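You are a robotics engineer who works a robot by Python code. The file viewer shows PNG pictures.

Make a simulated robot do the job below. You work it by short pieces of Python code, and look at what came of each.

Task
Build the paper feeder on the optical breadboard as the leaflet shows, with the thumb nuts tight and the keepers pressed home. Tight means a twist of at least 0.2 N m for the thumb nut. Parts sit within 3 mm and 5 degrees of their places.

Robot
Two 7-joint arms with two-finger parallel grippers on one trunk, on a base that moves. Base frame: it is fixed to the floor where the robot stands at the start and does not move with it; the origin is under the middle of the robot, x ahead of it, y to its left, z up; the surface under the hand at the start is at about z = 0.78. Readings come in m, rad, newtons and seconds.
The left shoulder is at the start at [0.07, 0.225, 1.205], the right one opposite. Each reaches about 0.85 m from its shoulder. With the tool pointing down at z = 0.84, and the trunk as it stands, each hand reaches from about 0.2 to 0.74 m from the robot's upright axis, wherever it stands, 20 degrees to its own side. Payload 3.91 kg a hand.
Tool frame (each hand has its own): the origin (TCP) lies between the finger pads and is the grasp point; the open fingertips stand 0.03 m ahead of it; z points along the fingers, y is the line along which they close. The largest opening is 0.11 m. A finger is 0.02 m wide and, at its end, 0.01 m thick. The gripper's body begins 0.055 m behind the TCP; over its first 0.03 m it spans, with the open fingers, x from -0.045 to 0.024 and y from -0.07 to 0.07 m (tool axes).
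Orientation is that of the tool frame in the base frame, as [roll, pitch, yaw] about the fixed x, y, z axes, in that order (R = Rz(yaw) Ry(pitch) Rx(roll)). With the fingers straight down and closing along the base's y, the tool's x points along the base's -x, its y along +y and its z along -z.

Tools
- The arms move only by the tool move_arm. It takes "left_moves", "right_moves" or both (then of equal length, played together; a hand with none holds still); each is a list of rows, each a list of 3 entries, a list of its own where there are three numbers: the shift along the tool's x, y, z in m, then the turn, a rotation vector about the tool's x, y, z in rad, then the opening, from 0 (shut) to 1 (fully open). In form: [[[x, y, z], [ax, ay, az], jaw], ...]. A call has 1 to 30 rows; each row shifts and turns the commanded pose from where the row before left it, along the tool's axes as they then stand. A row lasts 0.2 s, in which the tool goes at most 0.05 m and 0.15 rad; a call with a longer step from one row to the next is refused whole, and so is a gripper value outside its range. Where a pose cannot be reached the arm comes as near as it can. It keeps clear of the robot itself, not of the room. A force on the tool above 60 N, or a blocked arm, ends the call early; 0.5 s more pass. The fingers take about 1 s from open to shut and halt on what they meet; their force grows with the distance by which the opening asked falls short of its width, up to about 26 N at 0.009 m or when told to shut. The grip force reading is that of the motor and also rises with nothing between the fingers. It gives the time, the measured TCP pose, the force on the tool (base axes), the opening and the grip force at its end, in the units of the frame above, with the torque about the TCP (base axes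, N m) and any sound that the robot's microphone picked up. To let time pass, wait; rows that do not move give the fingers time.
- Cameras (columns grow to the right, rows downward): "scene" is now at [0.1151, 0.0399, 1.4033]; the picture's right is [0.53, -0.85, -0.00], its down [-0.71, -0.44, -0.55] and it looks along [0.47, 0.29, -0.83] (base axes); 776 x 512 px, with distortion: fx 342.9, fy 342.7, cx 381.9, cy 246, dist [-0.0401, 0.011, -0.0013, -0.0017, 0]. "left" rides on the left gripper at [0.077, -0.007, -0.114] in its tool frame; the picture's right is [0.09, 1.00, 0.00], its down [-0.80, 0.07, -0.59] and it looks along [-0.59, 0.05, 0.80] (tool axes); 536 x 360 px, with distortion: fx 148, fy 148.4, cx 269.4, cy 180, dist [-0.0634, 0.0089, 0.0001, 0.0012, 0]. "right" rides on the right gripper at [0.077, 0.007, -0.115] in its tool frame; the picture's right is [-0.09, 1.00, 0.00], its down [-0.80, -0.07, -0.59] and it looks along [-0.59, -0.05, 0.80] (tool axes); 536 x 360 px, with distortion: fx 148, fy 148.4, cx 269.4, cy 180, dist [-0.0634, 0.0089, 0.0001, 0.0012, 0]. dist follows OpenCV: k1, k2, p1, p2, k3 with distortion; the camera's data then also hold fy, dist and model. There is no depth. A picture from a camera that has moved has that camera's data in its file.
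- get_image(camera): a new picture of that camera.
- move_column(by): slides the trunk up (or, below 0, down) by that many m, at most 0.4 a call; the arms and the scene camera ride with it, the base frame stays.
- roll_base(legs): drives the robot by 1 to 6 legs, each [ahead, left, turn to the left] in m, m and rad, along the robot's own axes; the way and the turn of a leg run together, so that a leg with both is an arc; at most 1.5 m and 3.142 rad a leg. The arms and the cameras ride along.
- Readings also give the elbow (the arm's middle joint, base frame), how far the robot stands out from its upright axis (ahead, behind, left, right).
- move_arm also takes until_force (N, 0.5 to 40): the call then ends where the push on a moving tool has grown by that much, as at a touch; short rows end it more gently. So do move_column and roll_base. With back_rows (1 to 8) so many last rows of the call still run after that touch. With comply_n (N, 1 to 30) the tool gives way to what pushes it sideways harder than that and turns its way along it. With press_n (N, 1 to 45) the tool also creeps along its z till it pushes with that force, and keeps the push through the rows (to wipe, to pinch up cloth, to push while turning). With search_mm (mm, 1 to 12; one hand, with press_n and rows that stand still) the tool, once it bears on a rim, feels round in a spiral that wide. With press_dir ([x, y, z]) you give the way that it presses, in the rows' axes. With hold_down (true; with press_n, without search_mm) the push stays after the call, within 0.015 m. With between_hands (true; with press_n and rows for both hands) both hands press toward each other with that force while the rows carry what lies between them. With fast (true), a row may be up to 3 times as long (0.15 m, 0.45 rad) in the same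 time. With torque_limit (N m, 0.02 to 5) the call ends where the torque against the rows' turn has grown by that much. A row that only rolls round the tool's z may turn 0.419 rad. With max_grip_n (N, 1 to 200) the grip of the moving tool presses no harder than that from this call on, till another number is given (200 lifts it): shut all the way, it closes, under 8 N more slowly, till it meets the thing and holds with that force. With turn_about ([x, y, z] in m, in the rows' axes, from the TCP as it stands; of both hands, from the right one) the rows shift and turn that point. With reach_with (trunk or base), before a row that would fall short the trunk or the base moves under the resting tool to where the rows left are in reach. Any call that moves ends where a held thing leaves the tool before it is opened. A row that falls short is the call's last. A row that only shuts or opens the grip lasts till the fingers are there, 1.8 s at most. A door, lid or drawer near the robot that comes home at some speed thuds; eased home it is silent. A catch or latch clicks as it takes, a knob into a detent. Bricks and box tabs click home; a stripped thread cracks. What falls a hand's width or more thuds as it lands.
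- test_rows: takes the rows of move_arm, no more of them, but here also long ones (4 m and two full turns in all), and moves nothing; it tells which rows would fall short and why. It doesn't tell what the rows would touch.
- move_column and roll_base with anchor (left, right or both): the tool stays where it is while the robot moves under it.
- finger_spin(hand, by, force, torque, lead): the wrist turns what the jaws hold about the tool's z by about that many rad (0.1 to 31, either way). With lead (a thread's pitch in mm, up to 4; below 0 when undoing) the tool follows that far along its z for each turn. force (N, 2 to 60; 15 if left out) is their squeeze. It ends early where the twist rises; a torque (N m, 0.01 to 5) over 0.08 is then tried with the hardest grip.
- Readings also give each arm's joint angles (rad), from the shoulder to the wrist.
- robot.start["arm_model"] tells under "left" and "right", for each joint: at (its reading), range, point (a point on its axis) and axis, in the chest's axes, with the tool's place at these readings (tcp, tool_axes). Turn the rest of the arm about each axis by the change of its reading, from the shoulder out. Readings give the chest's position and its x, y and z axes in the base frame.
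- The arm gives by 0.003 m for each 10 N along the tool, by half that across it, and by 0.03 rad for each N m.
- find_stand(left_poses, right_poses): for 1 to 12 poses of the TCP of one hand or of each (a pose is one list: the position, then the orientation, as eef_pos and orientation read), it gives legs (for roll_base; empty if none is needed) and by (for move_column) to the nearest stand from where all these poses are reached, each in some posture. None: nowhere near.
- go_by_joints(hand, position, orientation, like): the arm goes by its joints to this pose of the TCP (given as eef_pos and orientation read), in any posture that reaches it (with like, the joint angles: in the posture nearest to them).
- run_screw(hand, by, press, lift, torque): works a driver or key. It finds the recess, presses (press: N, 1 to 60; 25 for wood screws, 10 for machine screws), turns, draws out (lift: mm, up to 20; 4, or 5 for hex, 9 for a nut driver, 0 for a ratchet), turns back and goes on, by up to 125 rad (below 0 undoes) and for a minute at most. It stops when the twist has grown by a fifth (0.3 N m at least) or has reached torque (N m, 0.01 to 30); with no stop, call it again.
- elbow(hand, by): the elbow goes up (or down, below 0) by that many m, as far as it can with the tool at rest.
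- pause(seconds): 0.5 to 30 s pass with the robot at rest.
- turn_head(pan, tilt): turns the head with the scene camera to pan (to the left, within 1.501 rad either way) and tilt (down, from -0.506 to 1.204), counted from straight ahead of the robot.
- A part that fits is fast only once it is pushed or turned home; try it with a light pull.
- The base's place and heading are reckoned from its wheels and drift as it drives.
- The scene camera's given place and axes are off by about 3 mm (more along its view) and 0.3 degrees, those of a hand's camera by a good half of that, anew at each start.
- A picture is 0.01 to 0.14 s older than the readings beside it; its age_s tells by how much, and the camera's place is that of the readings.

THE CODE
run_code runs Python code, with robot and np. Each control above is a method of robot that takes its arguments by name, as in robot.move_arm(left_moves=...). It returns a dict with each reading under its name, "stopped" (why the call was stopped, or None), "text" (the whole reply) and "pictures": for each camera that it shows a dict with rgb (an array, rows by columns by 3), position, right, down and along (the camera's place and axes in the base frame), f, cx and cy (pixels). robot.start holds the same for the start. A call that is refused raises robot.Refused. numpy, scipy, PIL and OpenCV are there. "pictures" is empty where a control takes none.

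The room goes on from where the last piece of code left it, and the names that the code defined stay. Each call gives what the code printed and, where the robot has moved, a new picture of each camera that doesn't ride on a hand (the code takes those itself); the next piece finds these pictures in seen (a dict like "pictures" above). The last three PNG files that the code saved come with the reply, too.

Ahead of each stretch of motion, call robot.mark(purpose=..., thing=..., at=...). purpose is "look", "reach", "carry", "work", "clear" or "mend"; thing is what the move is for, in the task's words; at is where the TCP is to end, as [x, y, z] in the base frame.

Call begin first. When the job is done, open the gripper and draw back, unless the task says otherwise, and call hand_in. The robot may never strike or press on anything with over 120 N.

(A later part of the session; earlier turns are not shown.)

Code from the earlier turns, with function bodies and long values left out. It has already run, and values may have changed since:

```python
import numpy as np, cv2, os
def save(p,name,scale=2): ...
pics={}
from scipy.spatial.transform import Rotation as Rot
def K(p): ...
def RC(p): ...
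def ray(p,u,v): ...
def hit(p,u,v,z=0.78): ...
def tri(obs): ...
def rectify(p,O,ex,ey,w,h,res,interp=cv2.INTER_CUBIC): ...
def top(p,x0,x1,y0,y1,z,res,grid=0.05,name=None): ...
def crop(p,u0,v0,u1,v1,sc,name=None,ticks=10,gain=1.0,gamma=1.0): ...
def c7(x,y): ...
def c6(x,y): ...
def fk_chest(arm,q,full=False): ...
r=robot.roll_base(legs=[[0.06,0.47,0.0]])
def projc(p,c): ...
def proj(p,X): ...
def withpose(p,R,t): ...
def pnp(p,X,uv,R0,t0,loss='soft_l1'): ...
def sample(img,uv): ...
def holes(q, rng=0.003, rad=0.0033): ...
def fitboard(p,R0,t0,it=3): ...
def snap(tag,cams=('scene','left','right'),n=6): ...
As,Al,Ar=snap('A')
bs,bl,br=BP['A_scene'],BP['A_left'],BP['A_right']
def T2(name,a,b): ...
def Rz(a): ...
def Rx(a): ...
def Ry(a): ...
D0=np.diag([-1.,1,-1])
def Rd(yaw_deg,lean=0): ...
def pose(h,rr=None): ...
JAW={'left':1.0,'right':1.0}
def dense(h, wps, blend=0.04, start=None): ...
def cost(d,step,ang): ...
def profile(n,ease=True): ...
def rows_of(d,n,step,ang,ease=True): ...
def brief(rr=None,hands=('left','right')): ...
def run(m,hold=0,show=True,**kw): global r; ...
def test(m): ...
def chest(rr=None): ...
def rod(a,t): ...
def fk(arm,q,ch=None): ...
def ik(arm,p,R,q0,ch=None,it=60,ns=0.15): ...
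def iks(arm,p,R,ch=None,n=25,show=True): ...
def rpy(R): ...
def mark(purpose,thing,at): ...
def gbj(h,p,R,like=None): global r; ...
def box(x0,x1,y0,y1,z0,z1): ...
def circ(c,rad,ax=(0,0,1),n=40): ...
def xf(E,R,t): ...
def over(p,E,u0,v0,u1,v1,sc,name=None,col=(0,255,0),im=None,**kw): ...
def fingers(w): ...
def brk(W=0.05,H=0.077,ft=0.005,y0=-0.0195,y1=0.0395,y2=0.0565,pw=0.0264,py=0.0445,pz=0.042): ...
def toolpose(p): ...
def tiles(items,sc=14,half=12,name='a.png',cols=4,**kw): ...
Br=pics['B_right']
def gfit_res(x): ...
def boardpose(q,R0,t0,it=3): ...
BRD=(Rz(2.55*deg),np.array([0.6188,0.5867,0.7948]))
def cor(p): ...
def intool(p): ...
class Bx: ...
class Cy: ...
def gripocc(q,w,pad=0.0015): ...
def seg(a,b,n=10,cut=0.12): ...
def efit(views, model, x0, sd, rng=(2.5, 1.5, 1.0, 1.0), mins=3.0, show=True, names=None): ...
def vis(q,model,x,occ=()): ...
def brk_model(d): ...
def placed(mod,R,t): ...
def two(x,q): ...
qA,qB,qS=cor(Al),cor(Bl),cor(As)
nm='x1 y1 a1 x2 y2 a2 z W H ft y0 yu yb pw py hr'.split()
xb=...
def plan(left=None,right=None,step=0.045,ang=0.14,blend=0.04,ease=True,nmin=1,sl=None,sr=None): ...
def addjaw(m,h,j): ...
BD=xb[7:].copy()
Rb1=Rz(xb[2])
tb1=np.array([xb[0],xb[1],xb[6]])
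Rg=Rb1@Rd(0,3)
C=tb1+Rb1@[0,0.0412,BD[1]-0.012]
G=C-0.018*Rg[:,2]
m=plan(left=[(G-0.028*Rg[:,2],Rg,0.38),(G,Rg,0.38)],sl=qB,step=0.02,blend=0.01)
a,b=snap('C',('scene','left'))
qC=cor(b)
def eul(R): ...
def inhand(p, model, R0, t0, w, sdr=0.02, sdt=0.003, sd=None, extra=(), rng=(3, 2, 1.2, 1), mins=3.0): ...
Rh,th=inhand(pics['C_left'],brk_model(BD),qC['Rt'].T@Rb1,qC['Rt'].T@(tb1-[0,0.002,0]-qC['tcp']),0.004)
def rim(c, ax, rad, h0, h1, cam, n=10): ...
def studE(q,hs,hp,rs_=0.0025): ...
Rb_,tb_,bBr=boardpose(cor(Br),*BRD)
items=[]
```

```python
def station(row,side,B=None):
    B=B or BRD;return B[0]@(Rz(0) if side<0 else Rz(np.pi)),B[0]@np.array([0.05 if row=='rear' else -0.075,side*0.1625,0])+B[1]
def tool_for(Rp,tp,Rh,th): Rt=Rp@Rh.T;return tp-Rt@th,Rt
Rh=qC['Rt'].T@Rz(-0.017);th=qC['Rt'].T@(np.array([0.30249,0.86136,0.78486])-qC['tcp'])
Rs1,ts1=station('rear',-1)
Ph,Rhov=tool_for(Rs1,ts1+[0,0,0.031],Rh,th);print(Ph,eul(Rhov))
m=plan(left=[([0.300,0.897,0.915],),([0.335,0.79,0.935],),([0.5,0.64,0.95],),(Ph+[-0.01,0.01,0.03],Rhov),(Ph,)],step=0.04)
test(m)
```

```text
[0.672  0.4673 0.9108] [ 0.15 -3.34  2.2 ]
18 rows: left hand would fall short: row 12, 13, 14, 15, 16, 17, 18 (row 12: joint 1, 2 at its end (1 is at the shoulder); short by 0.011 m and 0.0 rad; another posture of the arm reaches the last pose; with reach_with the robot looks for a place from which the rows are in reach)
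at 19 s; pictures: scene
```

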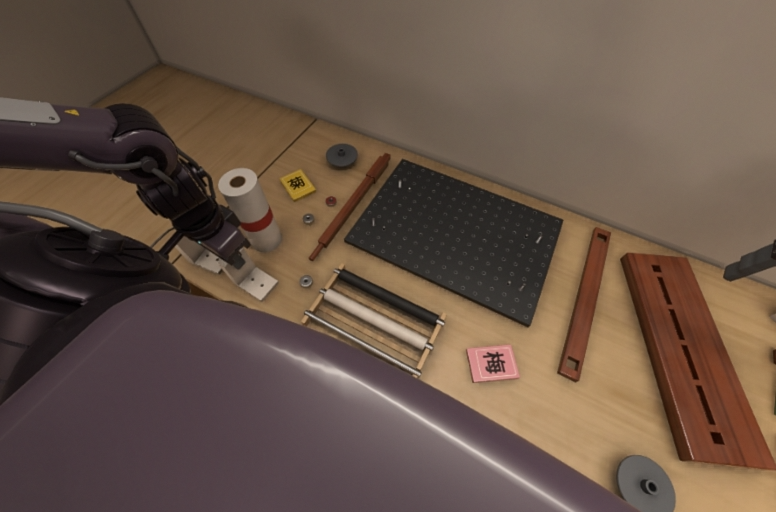

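```python
def jsim(h,q0,q1,n=9):
    for t in np.linspace(0,1,n):
        p,R,pts,_=fk(h,np.array(q0)*(1-t)+np.array(q1)*t);print('  ',np.round(p,3),eul(R),'elbow',np.round(pts[3],2))
q0=np.array(r['left_joint angles'])
qm,e,mg,el=ik('left',np.array([0.345,0.78,0.96]),qC['Rt'],q0,ns=0.02);print(qm,e,mg)
qt,e,mg,el=ik('left',Ph+[0,0,0.03],Rhov,[1.7,-0.1,-2.1,0.7,-1.2,0.3,2.5]);print(qt,e,mg)
jsim('left',qm,qt)
```

```text
[ 0.4628  1.6995 -0.4142  2.5133 -1.4661  0.0642  2.456 ] 0.004334665639087224 0.0
[ 1.787  -0.1286 -2.1665  0.8019 -1.2173  0.533   2.5969] 3.0122215057508995e-16 0.24881079280848106
   [0.347 0.78  0.96 ] [-0.11 -3.58 -1.07] elbow [0.13 0.99 1.24]
   [0.388 0.734 0.937] [-14.91   1.48   5.47] elbow [0.17 0.99 1.18]
   [0.425 0.678 0.916] [-25.38   8.72   6.6 ] elbow [0.22 0.97 1.14]
   [0.455 0.617 0.897] [-31.01  15.53   4.3 ] elbow [0.28 0.93 1.11]
   [0.48  0.559 0.88 ] [-31.47  20.32   1.27] elbow [0.34 0.89 1.11]
   [0.505 0.514 0.865] [-26.84  21.89  -0.21] elbow [0.38 0.83 1.13]
   [0.543 0.488 0.86 ] [-18.38  18.99   0.47] elbow [0.42 0.76 1.17]
   [0.6   0.477 0.879] [-8.64 10.58  1.96] elbow [0.43 0.7  1.21]
   [0.672 0.467 0.941] [ 0.15 -3.34  2.2 ] elbow [0.42 0.63 1.26]
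at 19 s; pictures: none, as the robot has not moved
```

```python
for zz,mid in ((0.90,[0.5,0.65,0.92]),(0.905,[0.45,0.62,0.925]),(0.91,[0.42,0.72,0.915]),(0.91,[0.45,0.78,0.92]),(0.91,[0.40,0.6,0.93])):
    m=plan(left=[([0.300,0.897,zz-0.005],),([0.335,0.79,zz],),(mid,),(Ph+[-0.03,0.03,0.025],Rhov),(Ph,)],step=0.04)
    print(zz,mid);test(m)
```

```text
0.9 [0.5, 0.65, 0.92]
17 rows: every row is in reach
0.905 [0.45, 0.62, 0.925]
17 rows: every row is in reach
0.91 [0.42, 0.72, 0.915]
17 rows: every row is in reach
0.91 [0.45, 0.78, 0.92]
18 rows: every row is in reach
0.91 [0.4, 0.6, 0.93]
18 rows: left hand would fall short: row 9 (row 9: joint 5, 7 at its end (1 is at the shoulder); short by 0.008 m and 0.0 rad; another posture of the arm reaches the last pose; with reach_with the robot looks for a place from which the rows are in reach)
at 19 s; pictures: scene
```

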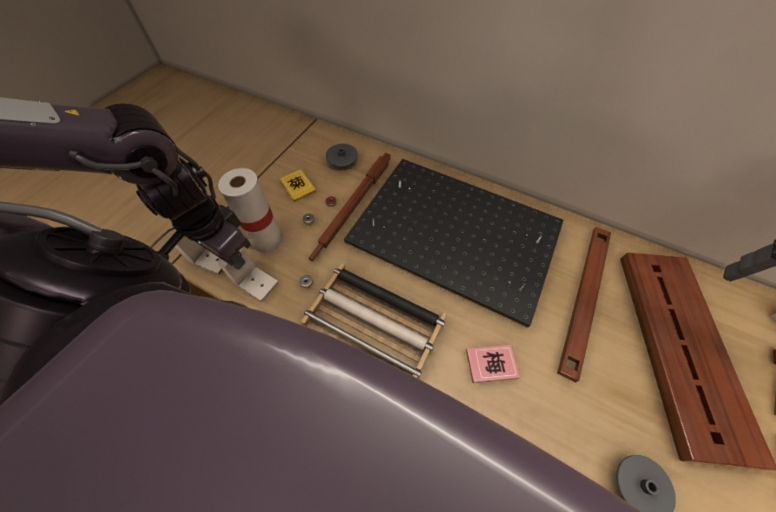

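```python
def rod_model(c0,c1,rad,q,n=30,h0=0.0,h1=0.0):
    c0=np.array(c0);c1=np.array(c1);L=np.linalg.norm(c1-c0);ax=(c1-c0)/L;return rim(c0,ax,rad,h0,L-h1,q['position'],n)
qAr=cor(Ar)
for nm_,a,b,c in [('black L',(677,543),(434,141),(566,519)),('white L',(645,584),(433,85),(540,454)),('shaft L',(613,627),(428,19),(512,370)),('black R',(886,647),(247,141),(264,515)),('white R',(863,696),(224,85),(204,454)),('shaft R',(841,748),(193,17),(124,375))]:
    print(nm_,tri([(qS,a[0]/2,a[1]/2),(qA,b[0]/2,b[1]/2),(qB,c[0]/3,c[1]/3)]))
for zz,mid in ((0.925,[0.46,0.78,0.925]),(0.925,[0.45,0.72,0.925]),(0.92,[0.46,0.78,0.92])):
    m=plan(left=[([0.300,0.897,zz-0.01],),([0.335,0.795,zz],),(mid,),(Ph+[-0.03,0.03,0.025],Rhov),(Ph,)],step=0.04)
    print(zz,mid);test(m)
```

```text
black L (array([0.404 , 0.7448, 0.7956]), [array([-0.2, -0.4]), array([0.1, 0.4]), array([-0.5, -0.6])])
white L (array([0.3527, 0.7462, 0.7959]), [array([-0.2, -1.1]), array([-1. ,  0.1]), array([ 0.5, -1.2])])
shaft L (array([0.302 , 0.7461, 0.7947]), [array([-0.4, -1. ]), array([-0.9,  0.6]), array([ 0.1, -1.5])])
black R (array([0.4117, 0.5203, 0.7979]), [array([-0.3, -0.1]), array([-0.5,  0.2]), array([ 0.3, -0.3])])
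white R (array([0.3613, 0.5182, 0.7984]), [array([-0.3, -0.3]), array([-0.5,  0.2]), array([ 0.2, -0.5])])
shaft R (array([0.3121, 0.5141, 0.7975]), [array([-0.5,  0.2]), array([-0.5,  0.2]), array([0.5, 0. ])])
0.925 [0.46, 0.78, 0.925]
18 rows: left hand would fall short: row 13, 14, 15, 16, 17, 18 (row 13: joint 1, 2 at its end (1 is at the shoulder); short by 0.041 m and 0.017 rad; another posture of the arm reaches the last pose; with reach_with the robot looks for a place from which the rows are in reach)
0.925 [0.45, 0.72, 0.925]
17 rows: left hand would fall short: row 12, 13, 14, 15, 16, 17 (row 12: joint 1, 2 at its end (1 is at the shoulder); short by 0.038 m and 0.0 rad; another posture of the arm reaches the last pose; with reach_with the robot looks for a place from which the rows are in reach)
0.92 [0.46, 0.78, 0.92]
18 rows: every row is in reach
at 19 s; pictures: scene
```

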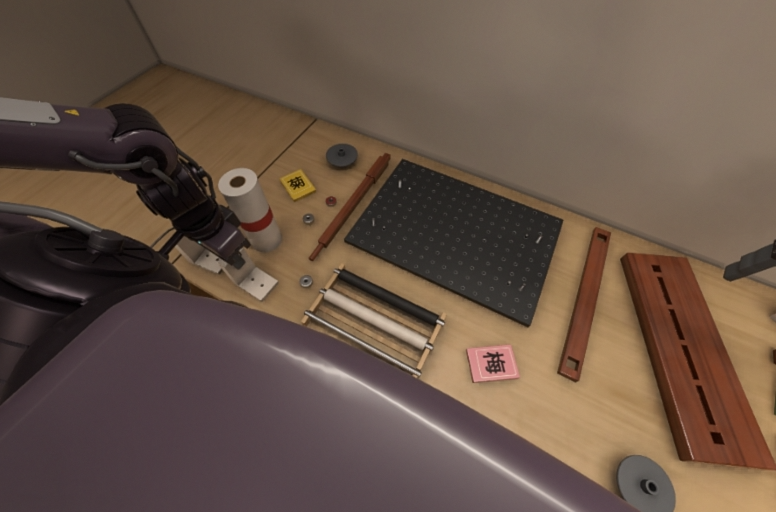

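```python
mark('carry','roll bracket',Ph-[0,0,0.031])
m=plan(left=[([0.300,0.897,0.905],),([0.335,0.79,0.91],),([0.42,0.72,0.915],),(Ph+[-0.03,0.03,0.025],Rhov),(Ph,)],step=0.04)
run(m,hold=1)
a,b,c=snap('D')
save(b,'a.png',3);save(c,'b.png',2)
```

```text
t 24.9 stopped None
  left [0.6722 0.4668 0.9101] rpy* [ 0.15 -3.32  1.98] F [-0.3, 0.9, -1.0] M [0.02, 0.02, 0.03] w 0.0031 gf 26.1 q [ 1.7  -0.1  -2.06  0.78 -1.26  0.39  2.55]
  > left joints allow a turn about the tool's z of: [5.934, -0.698]
at 25 s; pictures: scene, a.png, b.png
```

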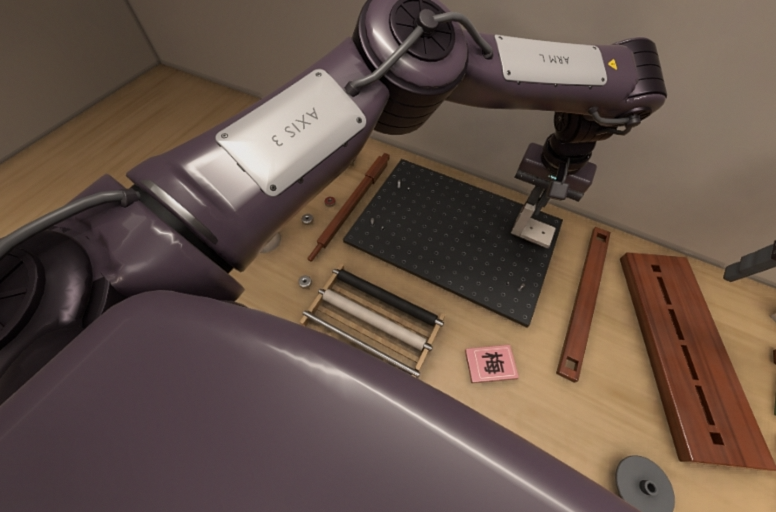

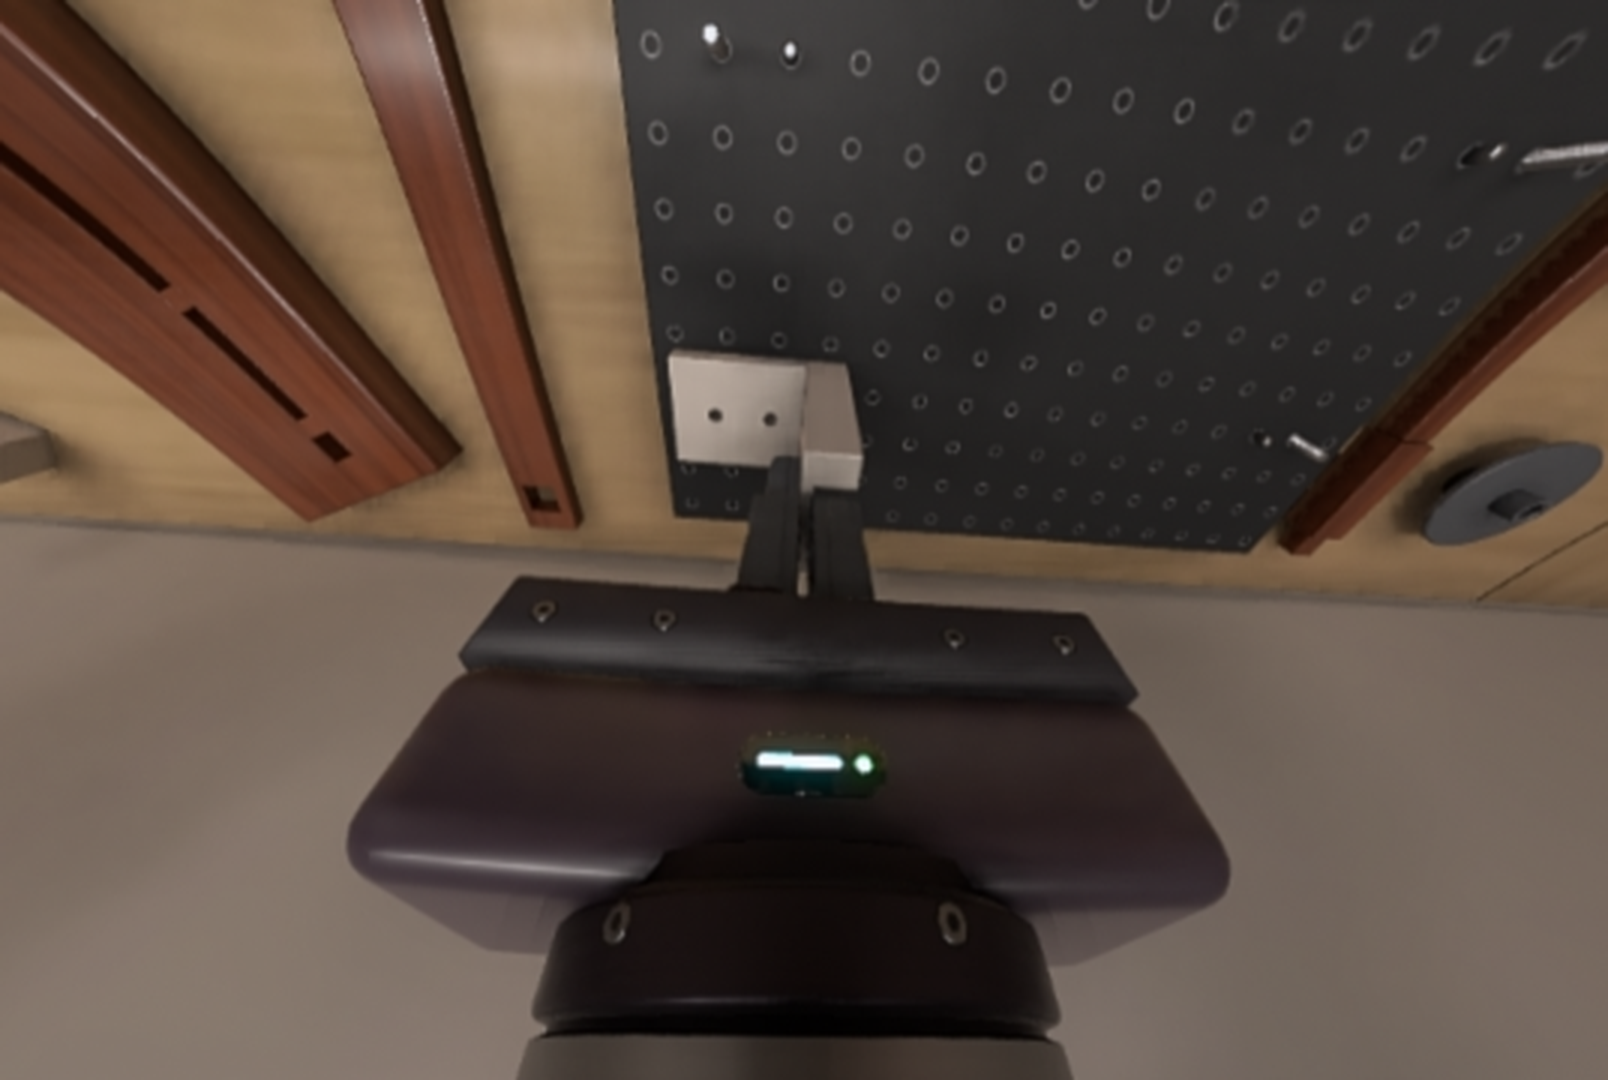

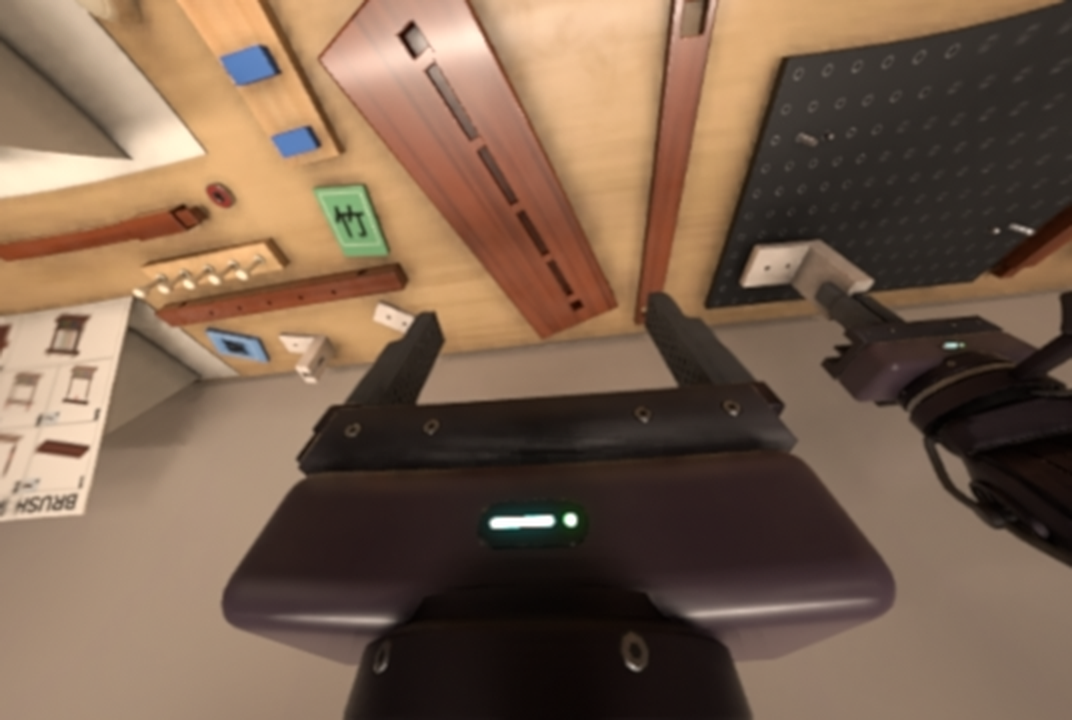

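```python
def bviews(tag,cams=('left','scene','right')):
    out={}
    for c in cams:
        q=cor(pics[tag+'_'+c]);Rb,tb,qb=boardpose(q,*BRD)
        if c!='scene': qb['Rt']=Rb.T@q['Rt'];qb['tcp']=Rb.T@(q['tcp']-tb)
        out[c]=qb
    return out
def fitpart(V,h,model,Rh,th,w,use=None,sd=None,rng=(2.5,1.5,1,1),extra_occ=()):
    q=V[h];R0=q['Rt']@Rh;t0=q['tcp']+q['Rt']@th;occ=gripocc(q,w)+list(extra_occ)
    cam=Bx(0.055,0.105,-0.03,0.03,-0.15,-0.1).mv(q['Rt'],q['tcp'])
    f=lambda x,q_:placed(model(q_,R0,t0) if callable(model) else model,Rot.from_rotvec(x[3:]).as_matrix()@R0,t0+x[:3])
    x=efit([(V[c],occ+([cam] if c!=h else [])) for c in (use or V)],f,np.zeros(6),sd or [.003]*3+[.02]*3,names='x y z rx ry rz'.split(),rng=rng)
    R=Rot.from_rotvec(x[3:]).as_matrix()@R0;t=t0+x[:3]
    fitpart.E={c:vis(V[c],f,x,occ) for c in V}
    print('part in board',t*1000,np.round(Rot.from_matrix(R).as_euler('xyz',degrees=True),2));return R,t
V=bviews('D')
Rp,tp=fitpart(V,'left',brk_model(BD),Rh,th,0.004,use=['left'])
Rp,tp=fitpart(V,'left',brk_model(BD),Rh,th,0.004)
tiles([(V[c],*proj(V[c],tp+[0,0.015,0.03])[0],fitpart.E[c]) for c in V],sc=6,half=45,cols=3)
```

```text
holes 114 rms 0.07 board [0.6194 0.5881 0.7965] rpy [0.18 0.22 2.63]
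holes 154 rms 0.11 board [0.6189 0.5869 0.7947] rpy [0.05 0.   2.58]
holes 98 rms 0.12 board [0.6179 0.5873 0.7944] rpy [0.1  0.25 2.67]
pts [161] rms 0.18
  x=-0.72(0.14) y=0.08(0.10) z=1.36(0.30) rx=4.59(2.05) ry=-3.26(2.24) rz=-2.05(3.83)
part in board [  49.4968 -163.3151   30.8758] [ 0.19 -0.3  -0.43]
pts [161, 165, 155] rms 0.22
  x=-0.25(0.10) y=-0.29(0.07) z=-0.03(0.14) rx=-2.93(1.70) ry=-4.33(1.86) rz=-10.72(2.81)
part in board [  49.966  -163.6875   29.4821] [-0.24 -0.37 -0.93]
at 25 s; pictures: a.png
```

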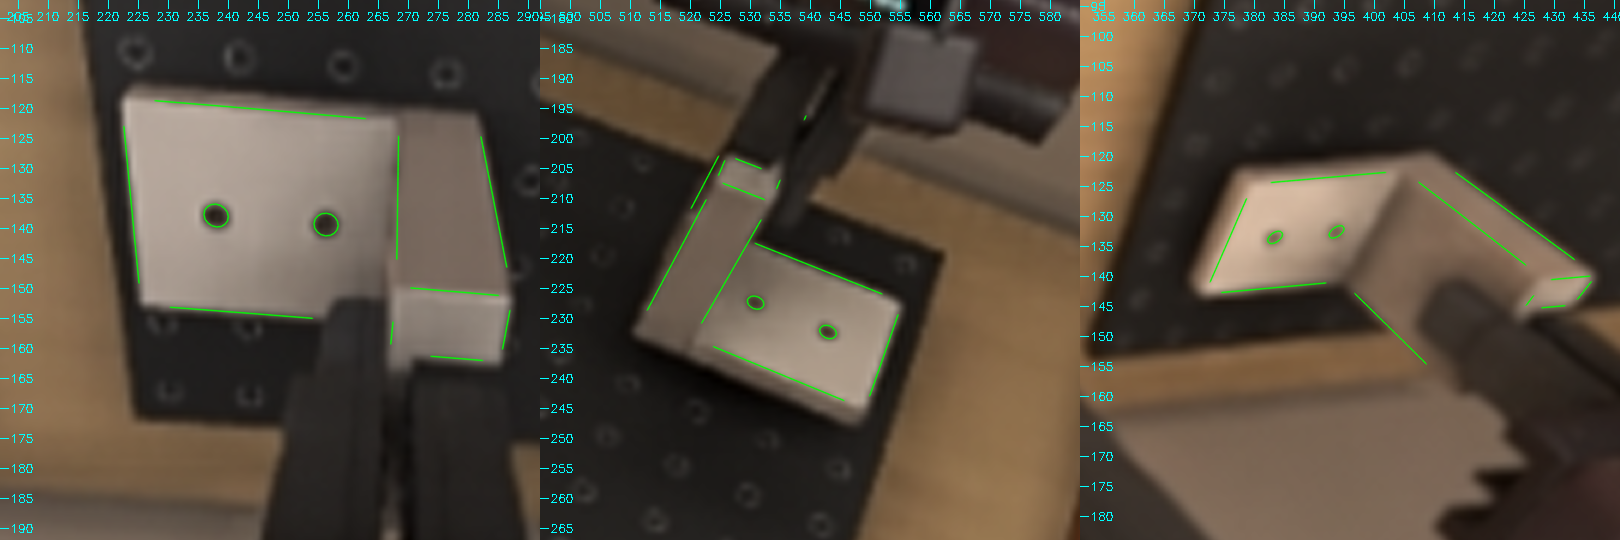

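```python
q=V['left'];Rh=q['Rt'].T@Rp;th=q['Rt'].T@(tp-q['tcp'])
Rh=Rh@Rot.from_euler('xyz',[-0.15,0,-0.2],degrees=True).as_matrix().T
def bw(B,p): return B[0]@np.array(p)+B[1]
p1,R1_=tool_for(np.eye(3),np.array([0.05,-0.1625,0.027]),Rh,th)
mark('carry','roll bracket',bw(BRD,p1-[0,0,0.025]))
m=plan(left=[(p1,R1_),(p1-[0,0,0.029],)],sl=q,step=0.003,blend=0.0005,ease=False)
print(len(m['left_moves']))
run(m,until_force=6)
a,b,c=snap('E');V=bviews('E');Rp,tp=fitpart(V,'left',brk_model(BD),Rh,th,0.004)
tiles([(V[c],*proj(V[c],tp+[0,0.015,0.03])[0]) for c in V],sc=6,half=45,cols=3)
```

```text
11
t 27.3 stopped stopped in row 9 (left hand): the force on the tool changed by as much as was asked; the commanded pose now lies on the row's line, as far along as the tool got
  left [0.6724 0.4686 0.8863] rpy* [ 0.21 -3.21  2.78] F [-0.5, 0.6, -0.2] M [-0.03, -0.03, -0.02] w 0.0031 gf 26.2 q [ 1.65 -0.11 -2.07  0.76 -1.23  0.36  2.55]
  > left joints allow a turn about the tool's z of: [5.934, -0.698]
  > stopped in row 9 (left hand): the force on the tool changed by as much as was asked; the commanded pose now lies on the row's line, as far along as the tool got
holes 113 rms 0.08 board [0.62   0.5888 0.7967] rpy [0.23 0.19 2.51]
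holes 153 rms 0.10 board [0.6189 0.5869 0.7947] rpy [ 0.02 -0.02  2.57]
holes 95 rms 0.11 board [0.6179 0.587  0.7948] rpy [0.04 0.21 2.66]
pts [158, 161, 180] rms 0.23
  x=-0.13(0.10) y=-0.13(0.07) z=-0.02(0.16) rx=-3.40(1.79) ry=-1.50(1.87) rz=-9.79(2.80)
part in board [  49.6141 -162.4466    6.2577] [-0.23 -0.28 -0.38]
at 27 s; pictures: scene, a.png
```

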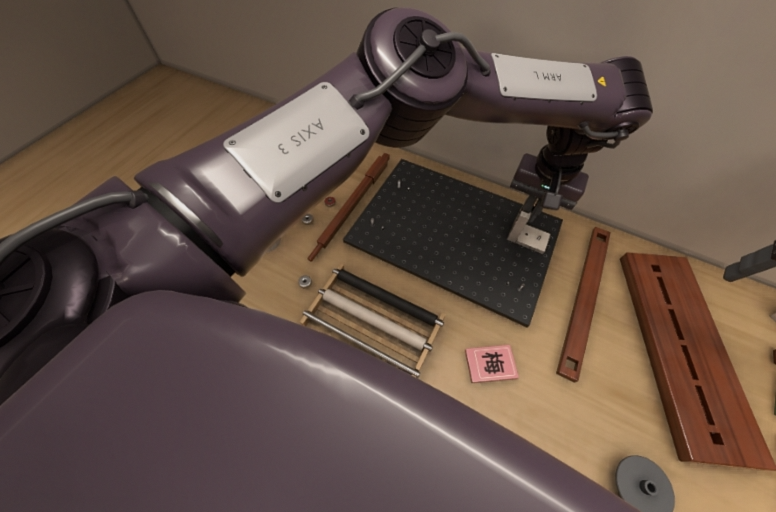

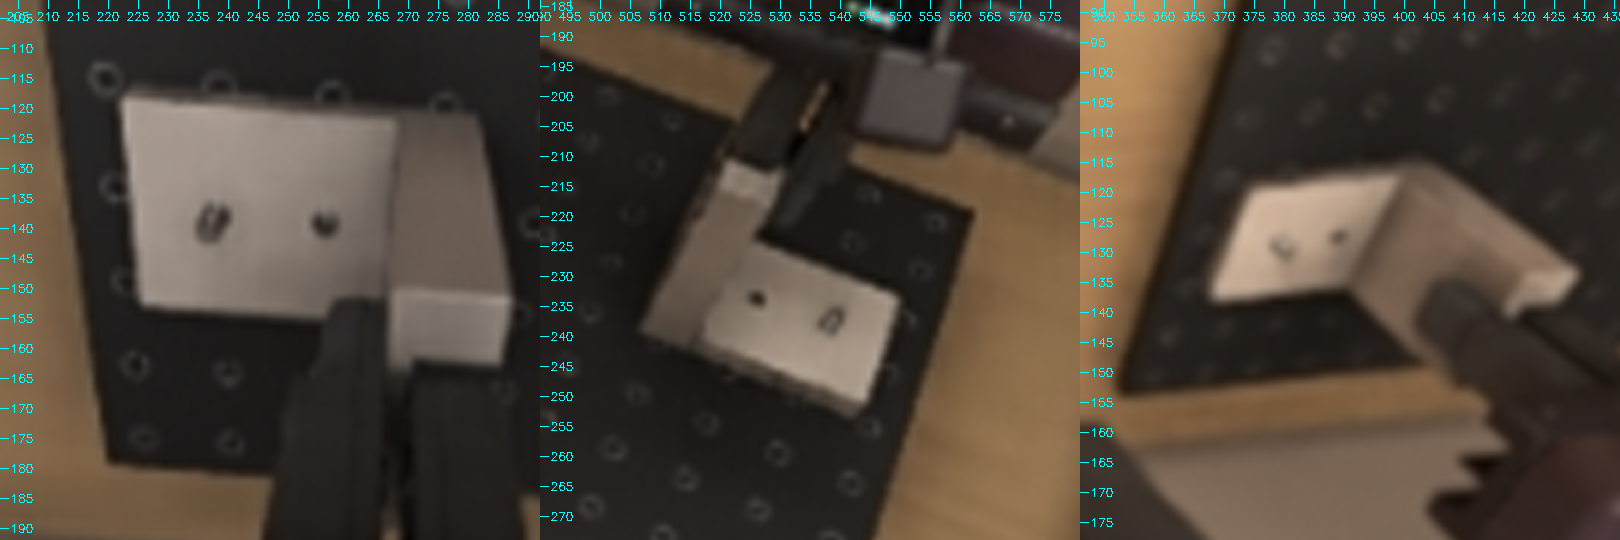

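```python
def still(h,n,j=None): return {h+'_moves':[[[0,0,0],[0,0,0],JAW[h] if j is None else j]]*n}
def downdir(h): return [float(x) for x in pose(h)[1].T@[0,0,-1]]
run(still('left',5),press_n=7,press_dir=downdir('left'))
a,b,c=snap('F');V=bviews('F');Rp,tp=fitpart(V,'left',brk_model(BD),Rh,th,0.004)
tiles([(V[c],*proj(V[c],tp+[0,0.015,0.03])[0]) for c in V],sc=6,half=45,cols=3)
```

```text
t 28.5 stopped None
  left [0.6721 0.4688 0.886 ] rpy* [ 0.03 -3.55  2.84] F [-1.3, -0.8, 6.1] M [-0.08, -0.08, -0.02] w 0.0031 gf 26.0 q [ 1.65 -0.1  -2.06  0.76 -1.23  0.36  2.55]
  > left joints allow a turn about the tool's z of: [5.934, -0.698]
holes 113 rms 0.08 board [0.6191 0.5884 0.7948] rpy [0.17 0.17 2.5 ]
holes 153 rms 0.10 board [0.6188 0.5869 0.7948] rpy [0.03 0.01 2.57]
holes 96 rms 0.14 board [0.6179 0.5869 0.7949] rpy [0.05 0.24 2.65]
pts [159, 163, 174] rms 0.23
  x=-0.16(0.10) y=-0.12(0.07) z=0.12(0.15) rx=-3.32(1.80) ry=-1.20(1.85) rz=-8.78(2.78)
part in board [  49.584  -162.4214    6.1885] [-0.35 -0.5  -0.32]
at 29 s; pictures: scene, a.png
```

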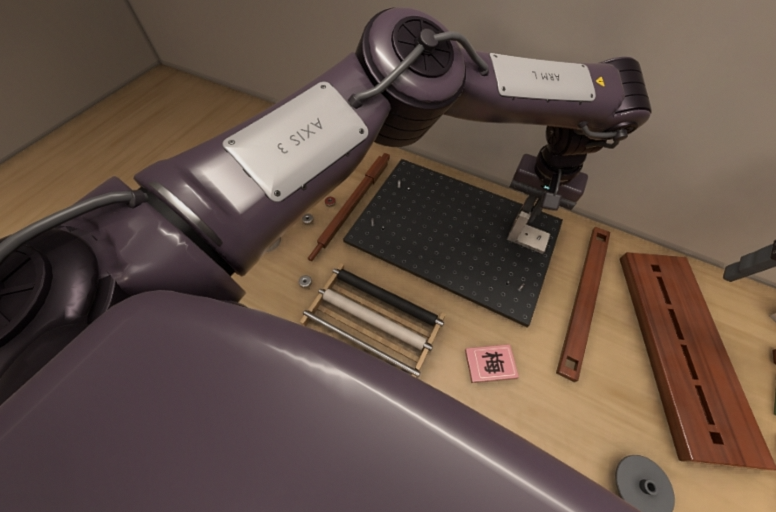

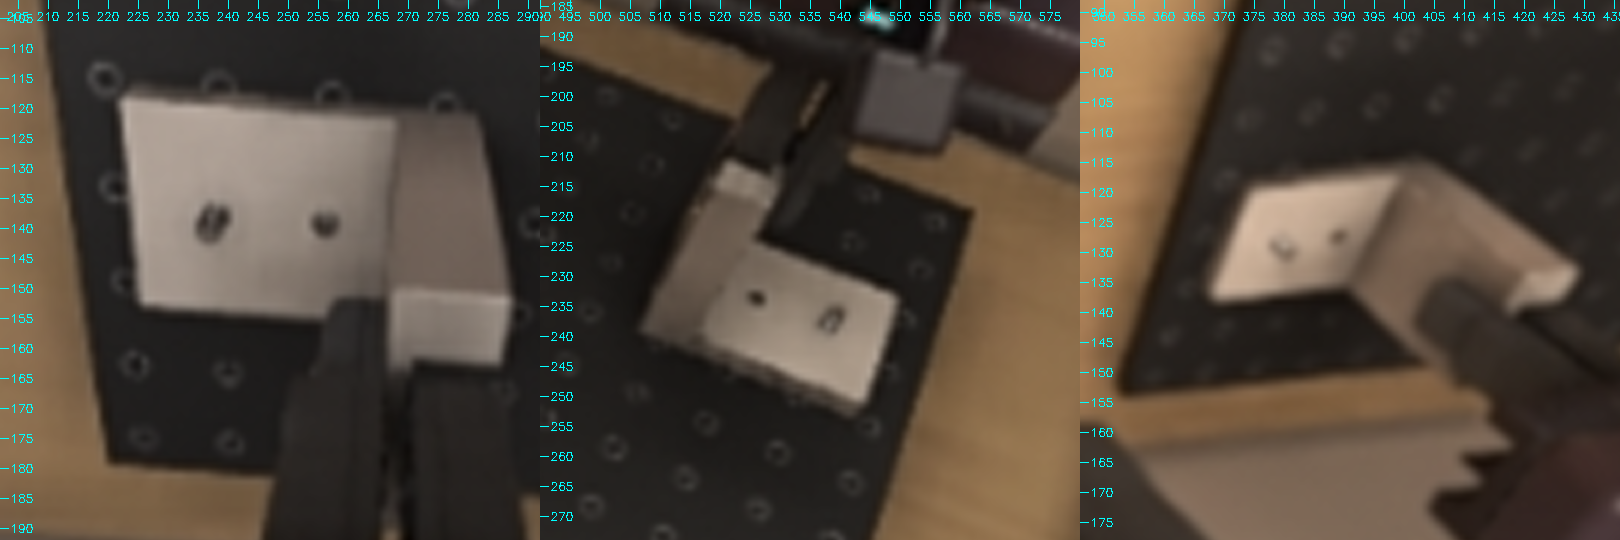

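```python
VD=bviews('D');RpD,tpD=fitpart(VD,'left',brk_model(BD),Rh,th,0.004)
def botE(R,t,dz):
    a=BD[0]/2;return xf([np.linspace([-a,BD[3],BD[2]-d],[-a,BD[5],BD[2]-d],5) for d in dz]+[np.linspace([-a,BD[3],BD[2]-d],[a,BD[3],BD[2]-d],5) for d in dz],R,t)
it=[]
for VV,R_p,t_p in((VD,RpD,tpD),(V,Rp,tp)):
    for c in ('scene','right','left'):
        it.append((VV[c],*proj(VV[c],t_p+[-0.025,-0.012,0.0])[0],[e[2:4] for e in botE(R_p,t_p,[0,0.005,0.010])]))
tiles(it,sc=18,half=14,cols=3,gamma=0.6)
print([hit(qB,u/3,v/3,0.78) for u,v in[(1133,260)]], tri([(qB,1133/3,260/3),(qS,338/2,530/2)]))
```

```text
holes 114 rms 0.07 board [0.6194 0.5881 0.7965] rpy [0.18 0.22 2.63]
holes 154 rms 0.11 board [0.6189 0.5869 0.7947] rpy [0.05 0.   2.58]
holes 98 rms 0.12 board [0.6179 0.5873 0.7944] rpy [0.1  0.25 2.67]
pts [161, 165, 155] rms 0.21
  x=-0.00(0.10) y=-0.00(0.07) z=-0.00(0.14) rx=-2.53(1.70) ry=-0.12(1.86) rz=-3.79(2.81)
part in board [  49.9633 -163.6881   29.4817] [-0.24 -0.38 -0.95]
[array([0.2371, 1.0584, 0.78  ])] (array([0.2374, 1.0524, 0.7892]), [array([-0.4,  0.9]), array([-0.4,  0.4])])
at 29 s; pictures: a.png
```

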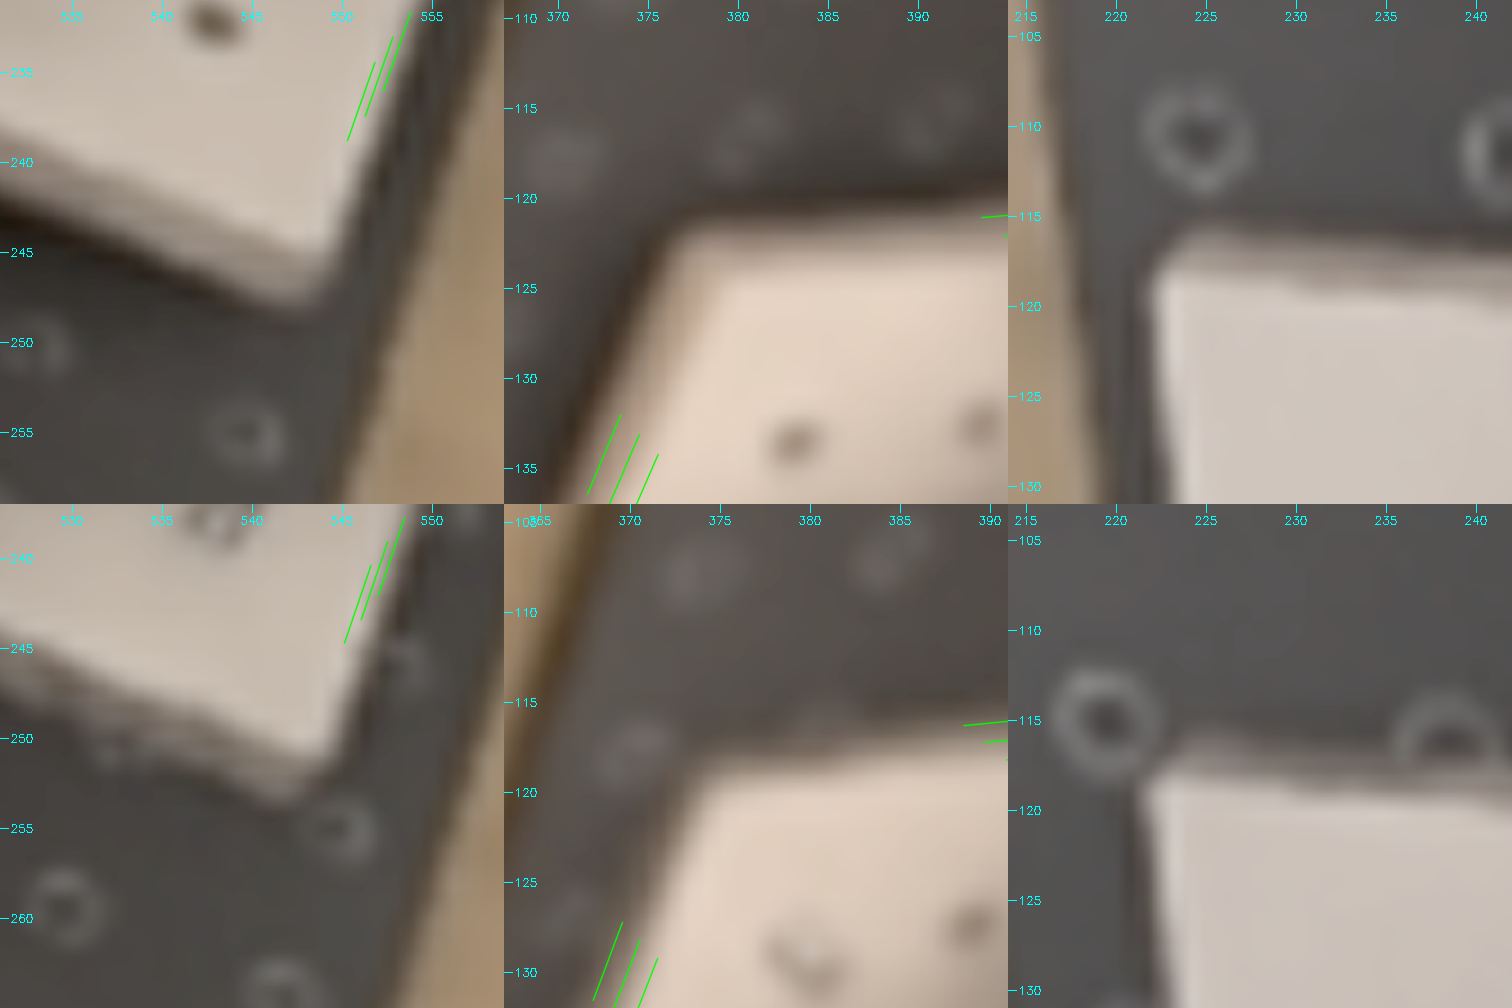

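```python
def botm(x,q):
    a=BD[0]/2;z=BD[2]-x[0];E=[seg([-a,BD[3],z],[-a,BD[5],z],30),seg([-a,BD[3],z],[a,BD[3],z],20)]
    return placed((E,[Bx(-a,a,BD[3],BD[5],z,BD[2])]),RpD,tpD)
for c in VD: print(c);efit([(VD[c],[])],botm,[0.010],[0.01],rng=(0.8,0.6,0.6))
def brdm(x,q):
    a,b,z,t=x;E=[seg([-a,-b,z],[-a,b,z],80,.02),seg([a,-b,z],[a,b,z],80,.02),seg([-a,-b,z],[a,-b,z],60,.02),seg([-a,b,z],[a,b,z],60,.02)]
    sil=[]
    for e,nr in zip(E,([-1,0,0],[1,0,0],[0,-1,0],[0,1,0])):
        sil.append(e-[0,0,t] if (q['position']-e[len(e)//2])@nr>0 else e)
    return sil,[]
efit([(bs,[]),(bl,gripocc(withpose(bl,RC(bl),bl['position'])|{'Rt':BRD[0].T@qA['Rt'],'tcp':BRD[0].T@(qA['tcp']-BRD[1])},0.11)),(VD['left'],gripocc(VD['left'],0.004)),(VD['right'],gripocc(VD['right'],0.11))],brdm,[0.1375,0.2,0,0.012],[0.002,0.002,0.003,0.005],names=['a','b','z','t'],rng=(2,1.5,1,1));
```

```text
left
pts [29] rms 0.17
  0=9.37(0.25)
scene
pts [30] rms 0.08
  0=10.39(0.21)
right
pts [36] rms 0.17
  0=10.57(0.33)
pts [276, 204, 131, 182] rms 0.19
  a=137.02(0.06) b=199.82(0.06) z=-0.71(0.09) t=11.13(0.22)
at 29 s; pictures: none, as the robot has not moved
```

```python
BD[2]=0.010;BD[1]+=0.005   # bracket frame now has its origin on the true underside
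Rb2=Rz(0.158);tb2=np.array([0.3003,0.9797,0.7787])
Rg=Rb2@Rd(180,3);C=tb2+Rb2@[0,0.0412,BD[1]-0.012];G=C-0.018*Rg[:,2];print(G)
p0,R0=pose('left')
way=[(p0+[0,0,0.07],None,0.36),([0.58,0.68,0.99],Rd(-60,3),0.4),([0.42,0.92,1.01],Rd(-130,3),),([0.305,1.015,0.985],Rg),(G-0.047*Rg[:,2],Rg)]
test(plan(left=way))
test(plan(left=way+[(G,),(G+[0,0,0.05],),([0.40,1.07,0.92],Rd(-150,3)),([0.53,0.97,0.925],Rd(-90,3)),([0.663,0.71,0.93],Rd(2.5,3)),([0.663,0.71,0.89],)]))
```

```text
[0.2947 1.0205 0.8678]
26 rows: left hand would fall short: row 17, 18, 19, 20, 21, 22, 23, 24 (row 17: joint 3, 5 at its end (1 is at the shoulder); short by 0.033 m and 0.14 rad; another posture of the arm reaches the last pose; with reach_with the robot looks for a place from which the rows are in reach)
(50 rows, thinned)
50 rows: left hand would fall short: row 8, 9, 10, 11, 12, 13, 14, 15, 16, 17 (row 8: joint 3, 5 at its end (1 is at the shoulder); short by 0.004 m and 0.017 rad; another posture of the arm reaches the last pose; with reach_with the robot looks for a place from which the rows are in reach)
at 29 s; pictures: scene
```

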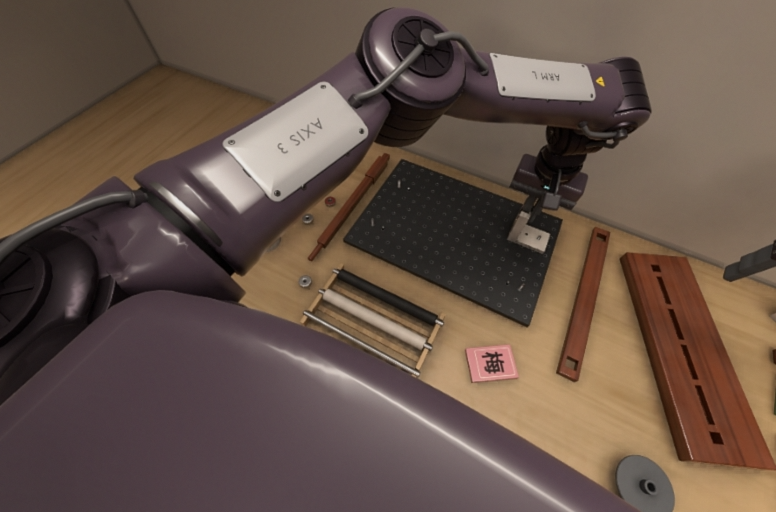

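```python
way=[(p0+[0,0,0.055],None,0.36),([0.60,0.70,0.935],Rd(-50,3),0.4),([0.52,0.98,0.925],Rd(-110,3),),([0.40,1.06,0.925],Rd(-150,3)),(G-0.047*Rg[:,2],Rg)]
test(plan(left=way))
test(plan(left=way+[(G,),(G+[0,0,0.045],),([0.40,1.075,0.915],Rd(-150,3)),([0.53,0.98,0.92],Rd(-90,3)),([0.663,0.71,0.93],Rd(2.5,3)),([0.663,0.71,0.89],)]))
```

```text
24 rows: left hand would fall short: row 19, 20, 21, 22, 23, 24 (row 19: joint 3, 5 at its end (1 is at the shoulder); short by 0.014 m and 0.07 rad; another posture of the arm reaches the last pose; with reach_with the robot looks for a place from which the rows are in reach)
(48 rows, thinned)
48 rows: left hand would fall short: row 10, 11, 12, 13, 14, 15 (row 10: joint 3, 5 at its end (1 is at the shoulder); short by 0.039 m and 0.192 rad; another posture of the arm reaches the last pose; with reach_with the robot looks for a place from which the rows are in reach)
at 29 s; pictures: scene
```

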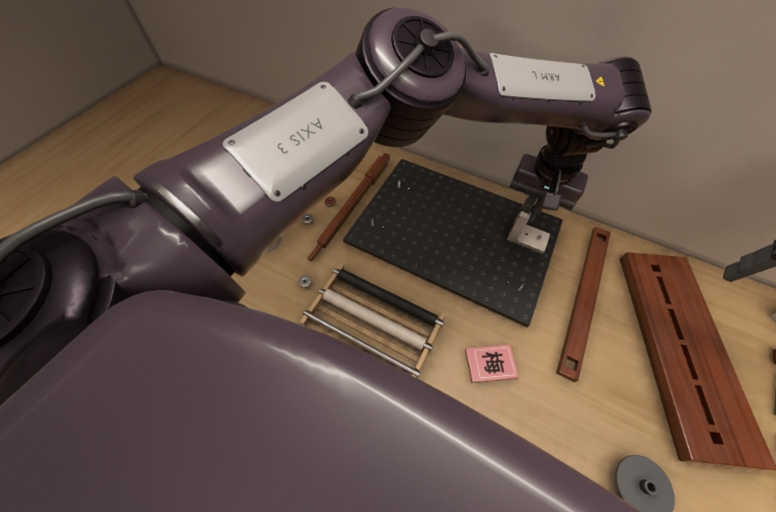

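```python
def low(way,dz): return [((None if w[0] is None else np.array(w[0])-[0,0,dz]),)+tuple(w[1:]) for w in way]
way=[([0.60,0.70,0.95],Rd(-50,3),0.4),([0.52,0.98,0.935],Rd(-110,3),),([0.40,1.06,0.93],Rd(-150,3)),(G-0.047*Rg[:,2],Rg)]
back=[(G,),(G+[0,0,0.05],),([0.40,1.075,0.925],Rd(-150,3)),([0.53,0.98,0.93],Rd(-90,3)),([0.663,0.71,0.935],Rd(2.5,3)),([0.663,0.71,0.885],)]
for dz in (0.06,0.09,0.12):
    print(dz);test(plan(left=low(way+back,dz)))
```

```text
0.06
(47 rows, thinned)
47 rows: every row is in reach
0.09
(47 rows, thinned)
47 rows: every row is in reach
0.12
(47 rows, thinned)
47 rows: every row is in reach
at 29 s; pictures: scene
```

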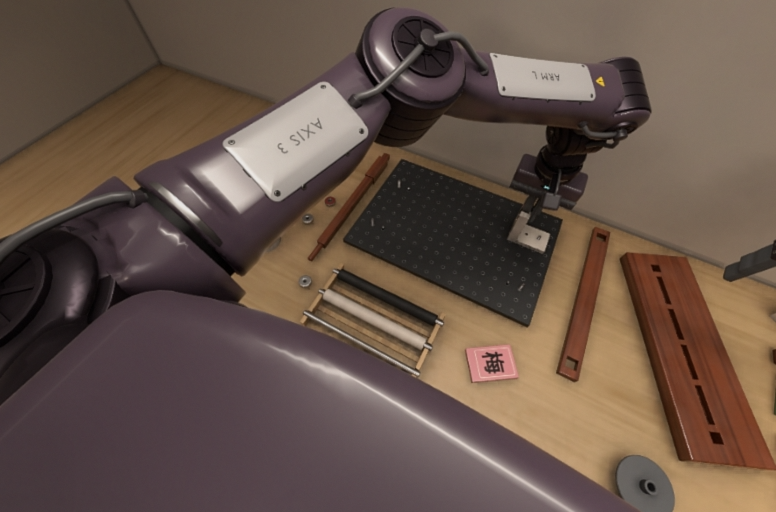

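```python
mark('clear','roll bracket',p0+[0,0,0.08])
run(still('left',1,0.36))
r=robot.move_column(by=0.08);brief()
a,b,c=snap('G');V=bviews('G')
def fitstatic(views,model,R0,t0,sd=None,rng=(2.5,1.5,1,1),mins=3.0):
    f=lambda x,q_:placed(model,Rot.from_rotvec(x[3:]).as_matrix()@R0,t0+x[:3])
    x=efit(views,f,np.zeros(6),sd or [.003]*3+[.02]*3,names='x y z rx ry rz'.split(),rng=rng,mins=mins)
    R=Rot.from_rotvec(x[3:]).as_matrix()@R0;t=t0+x[:3];fitstatic.E=[vis(q,f,x,o) for q,o in views]
    print('part',t*1000,np.round(Rot.from_matrix(R).as_euler('xyz',degrees=True),2));return R,t
oc=gripocc(V['left'],0.04)
fitstatic([(V[c],oc) for c in V],brk_model(BD),np.eye(3),np.array([0.05,-0.1625,0.0]))
tiles([(V[c],*proj(V[c],[0.05,-0.15,0.03])[0]) for c in V],sc=8,half=34,cols=3)
```

```text
t 30.4 stopped None
  left [0.672  0.4714 0.885 ] rpy* [ 0.15 -3.15  2.9 ] F [-0.4, 0.4, -0.9] M [0.01, 0.02, -0.01] w 0.0391 gf 0.0 q [ 1.65 -0.09 -2.05  0.78 -1.23  0.35  2.56]
  > left joints allow a turn about the tool's z of: [5.934, -0.698]
t 31.9 stopped None
  left [0.6711 0.4706 0.965 ] rpy* [ 0.38 -2.92  2.73] F [-0.5, 0.1, 0.2] M [0.0, -0.03, 0.02] w 0.0391 gf 0.1 q [ 1.65 -0.1  -2.06  0.78 -1.23  0.36  2.56]
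  right [0.5708 0.1588 1.1186] rpy* [  0.21 -11.69   0.03] F [0.5, -0.3, 0.2] M [0.0, 0.04, -0.03] w 0.1099 gf 0.1 q [ 2.26  0.97 -2.15  1.82 -1.34  0.21  2.35]
holes 128 rms 0.07 board [0.6193 0.5882 0.7972] rpy [0.14 0.15 2.59]
holes 154 rms 0.11 board [0.6188 0.5869 0.7948] rpy [0.04 0.02 2.56]
holes 125 rms 0.13 board [0.6196 0.588  0.7929] rpy [0.15 0.21 2.56]
pts [232, 236, 216] rms 0.22
  x=-0.41(0.12) y=-0.24(0.09) z=1.52(0.20) rx=-7.53(1.53) ry=-7.43(2.02) rz=-4.44(2.66)
part [  49.5898 -162.7371    1.5208] [-0.43 -0.43 -0.25]
at 32 s; pictures: scene, a.png
```

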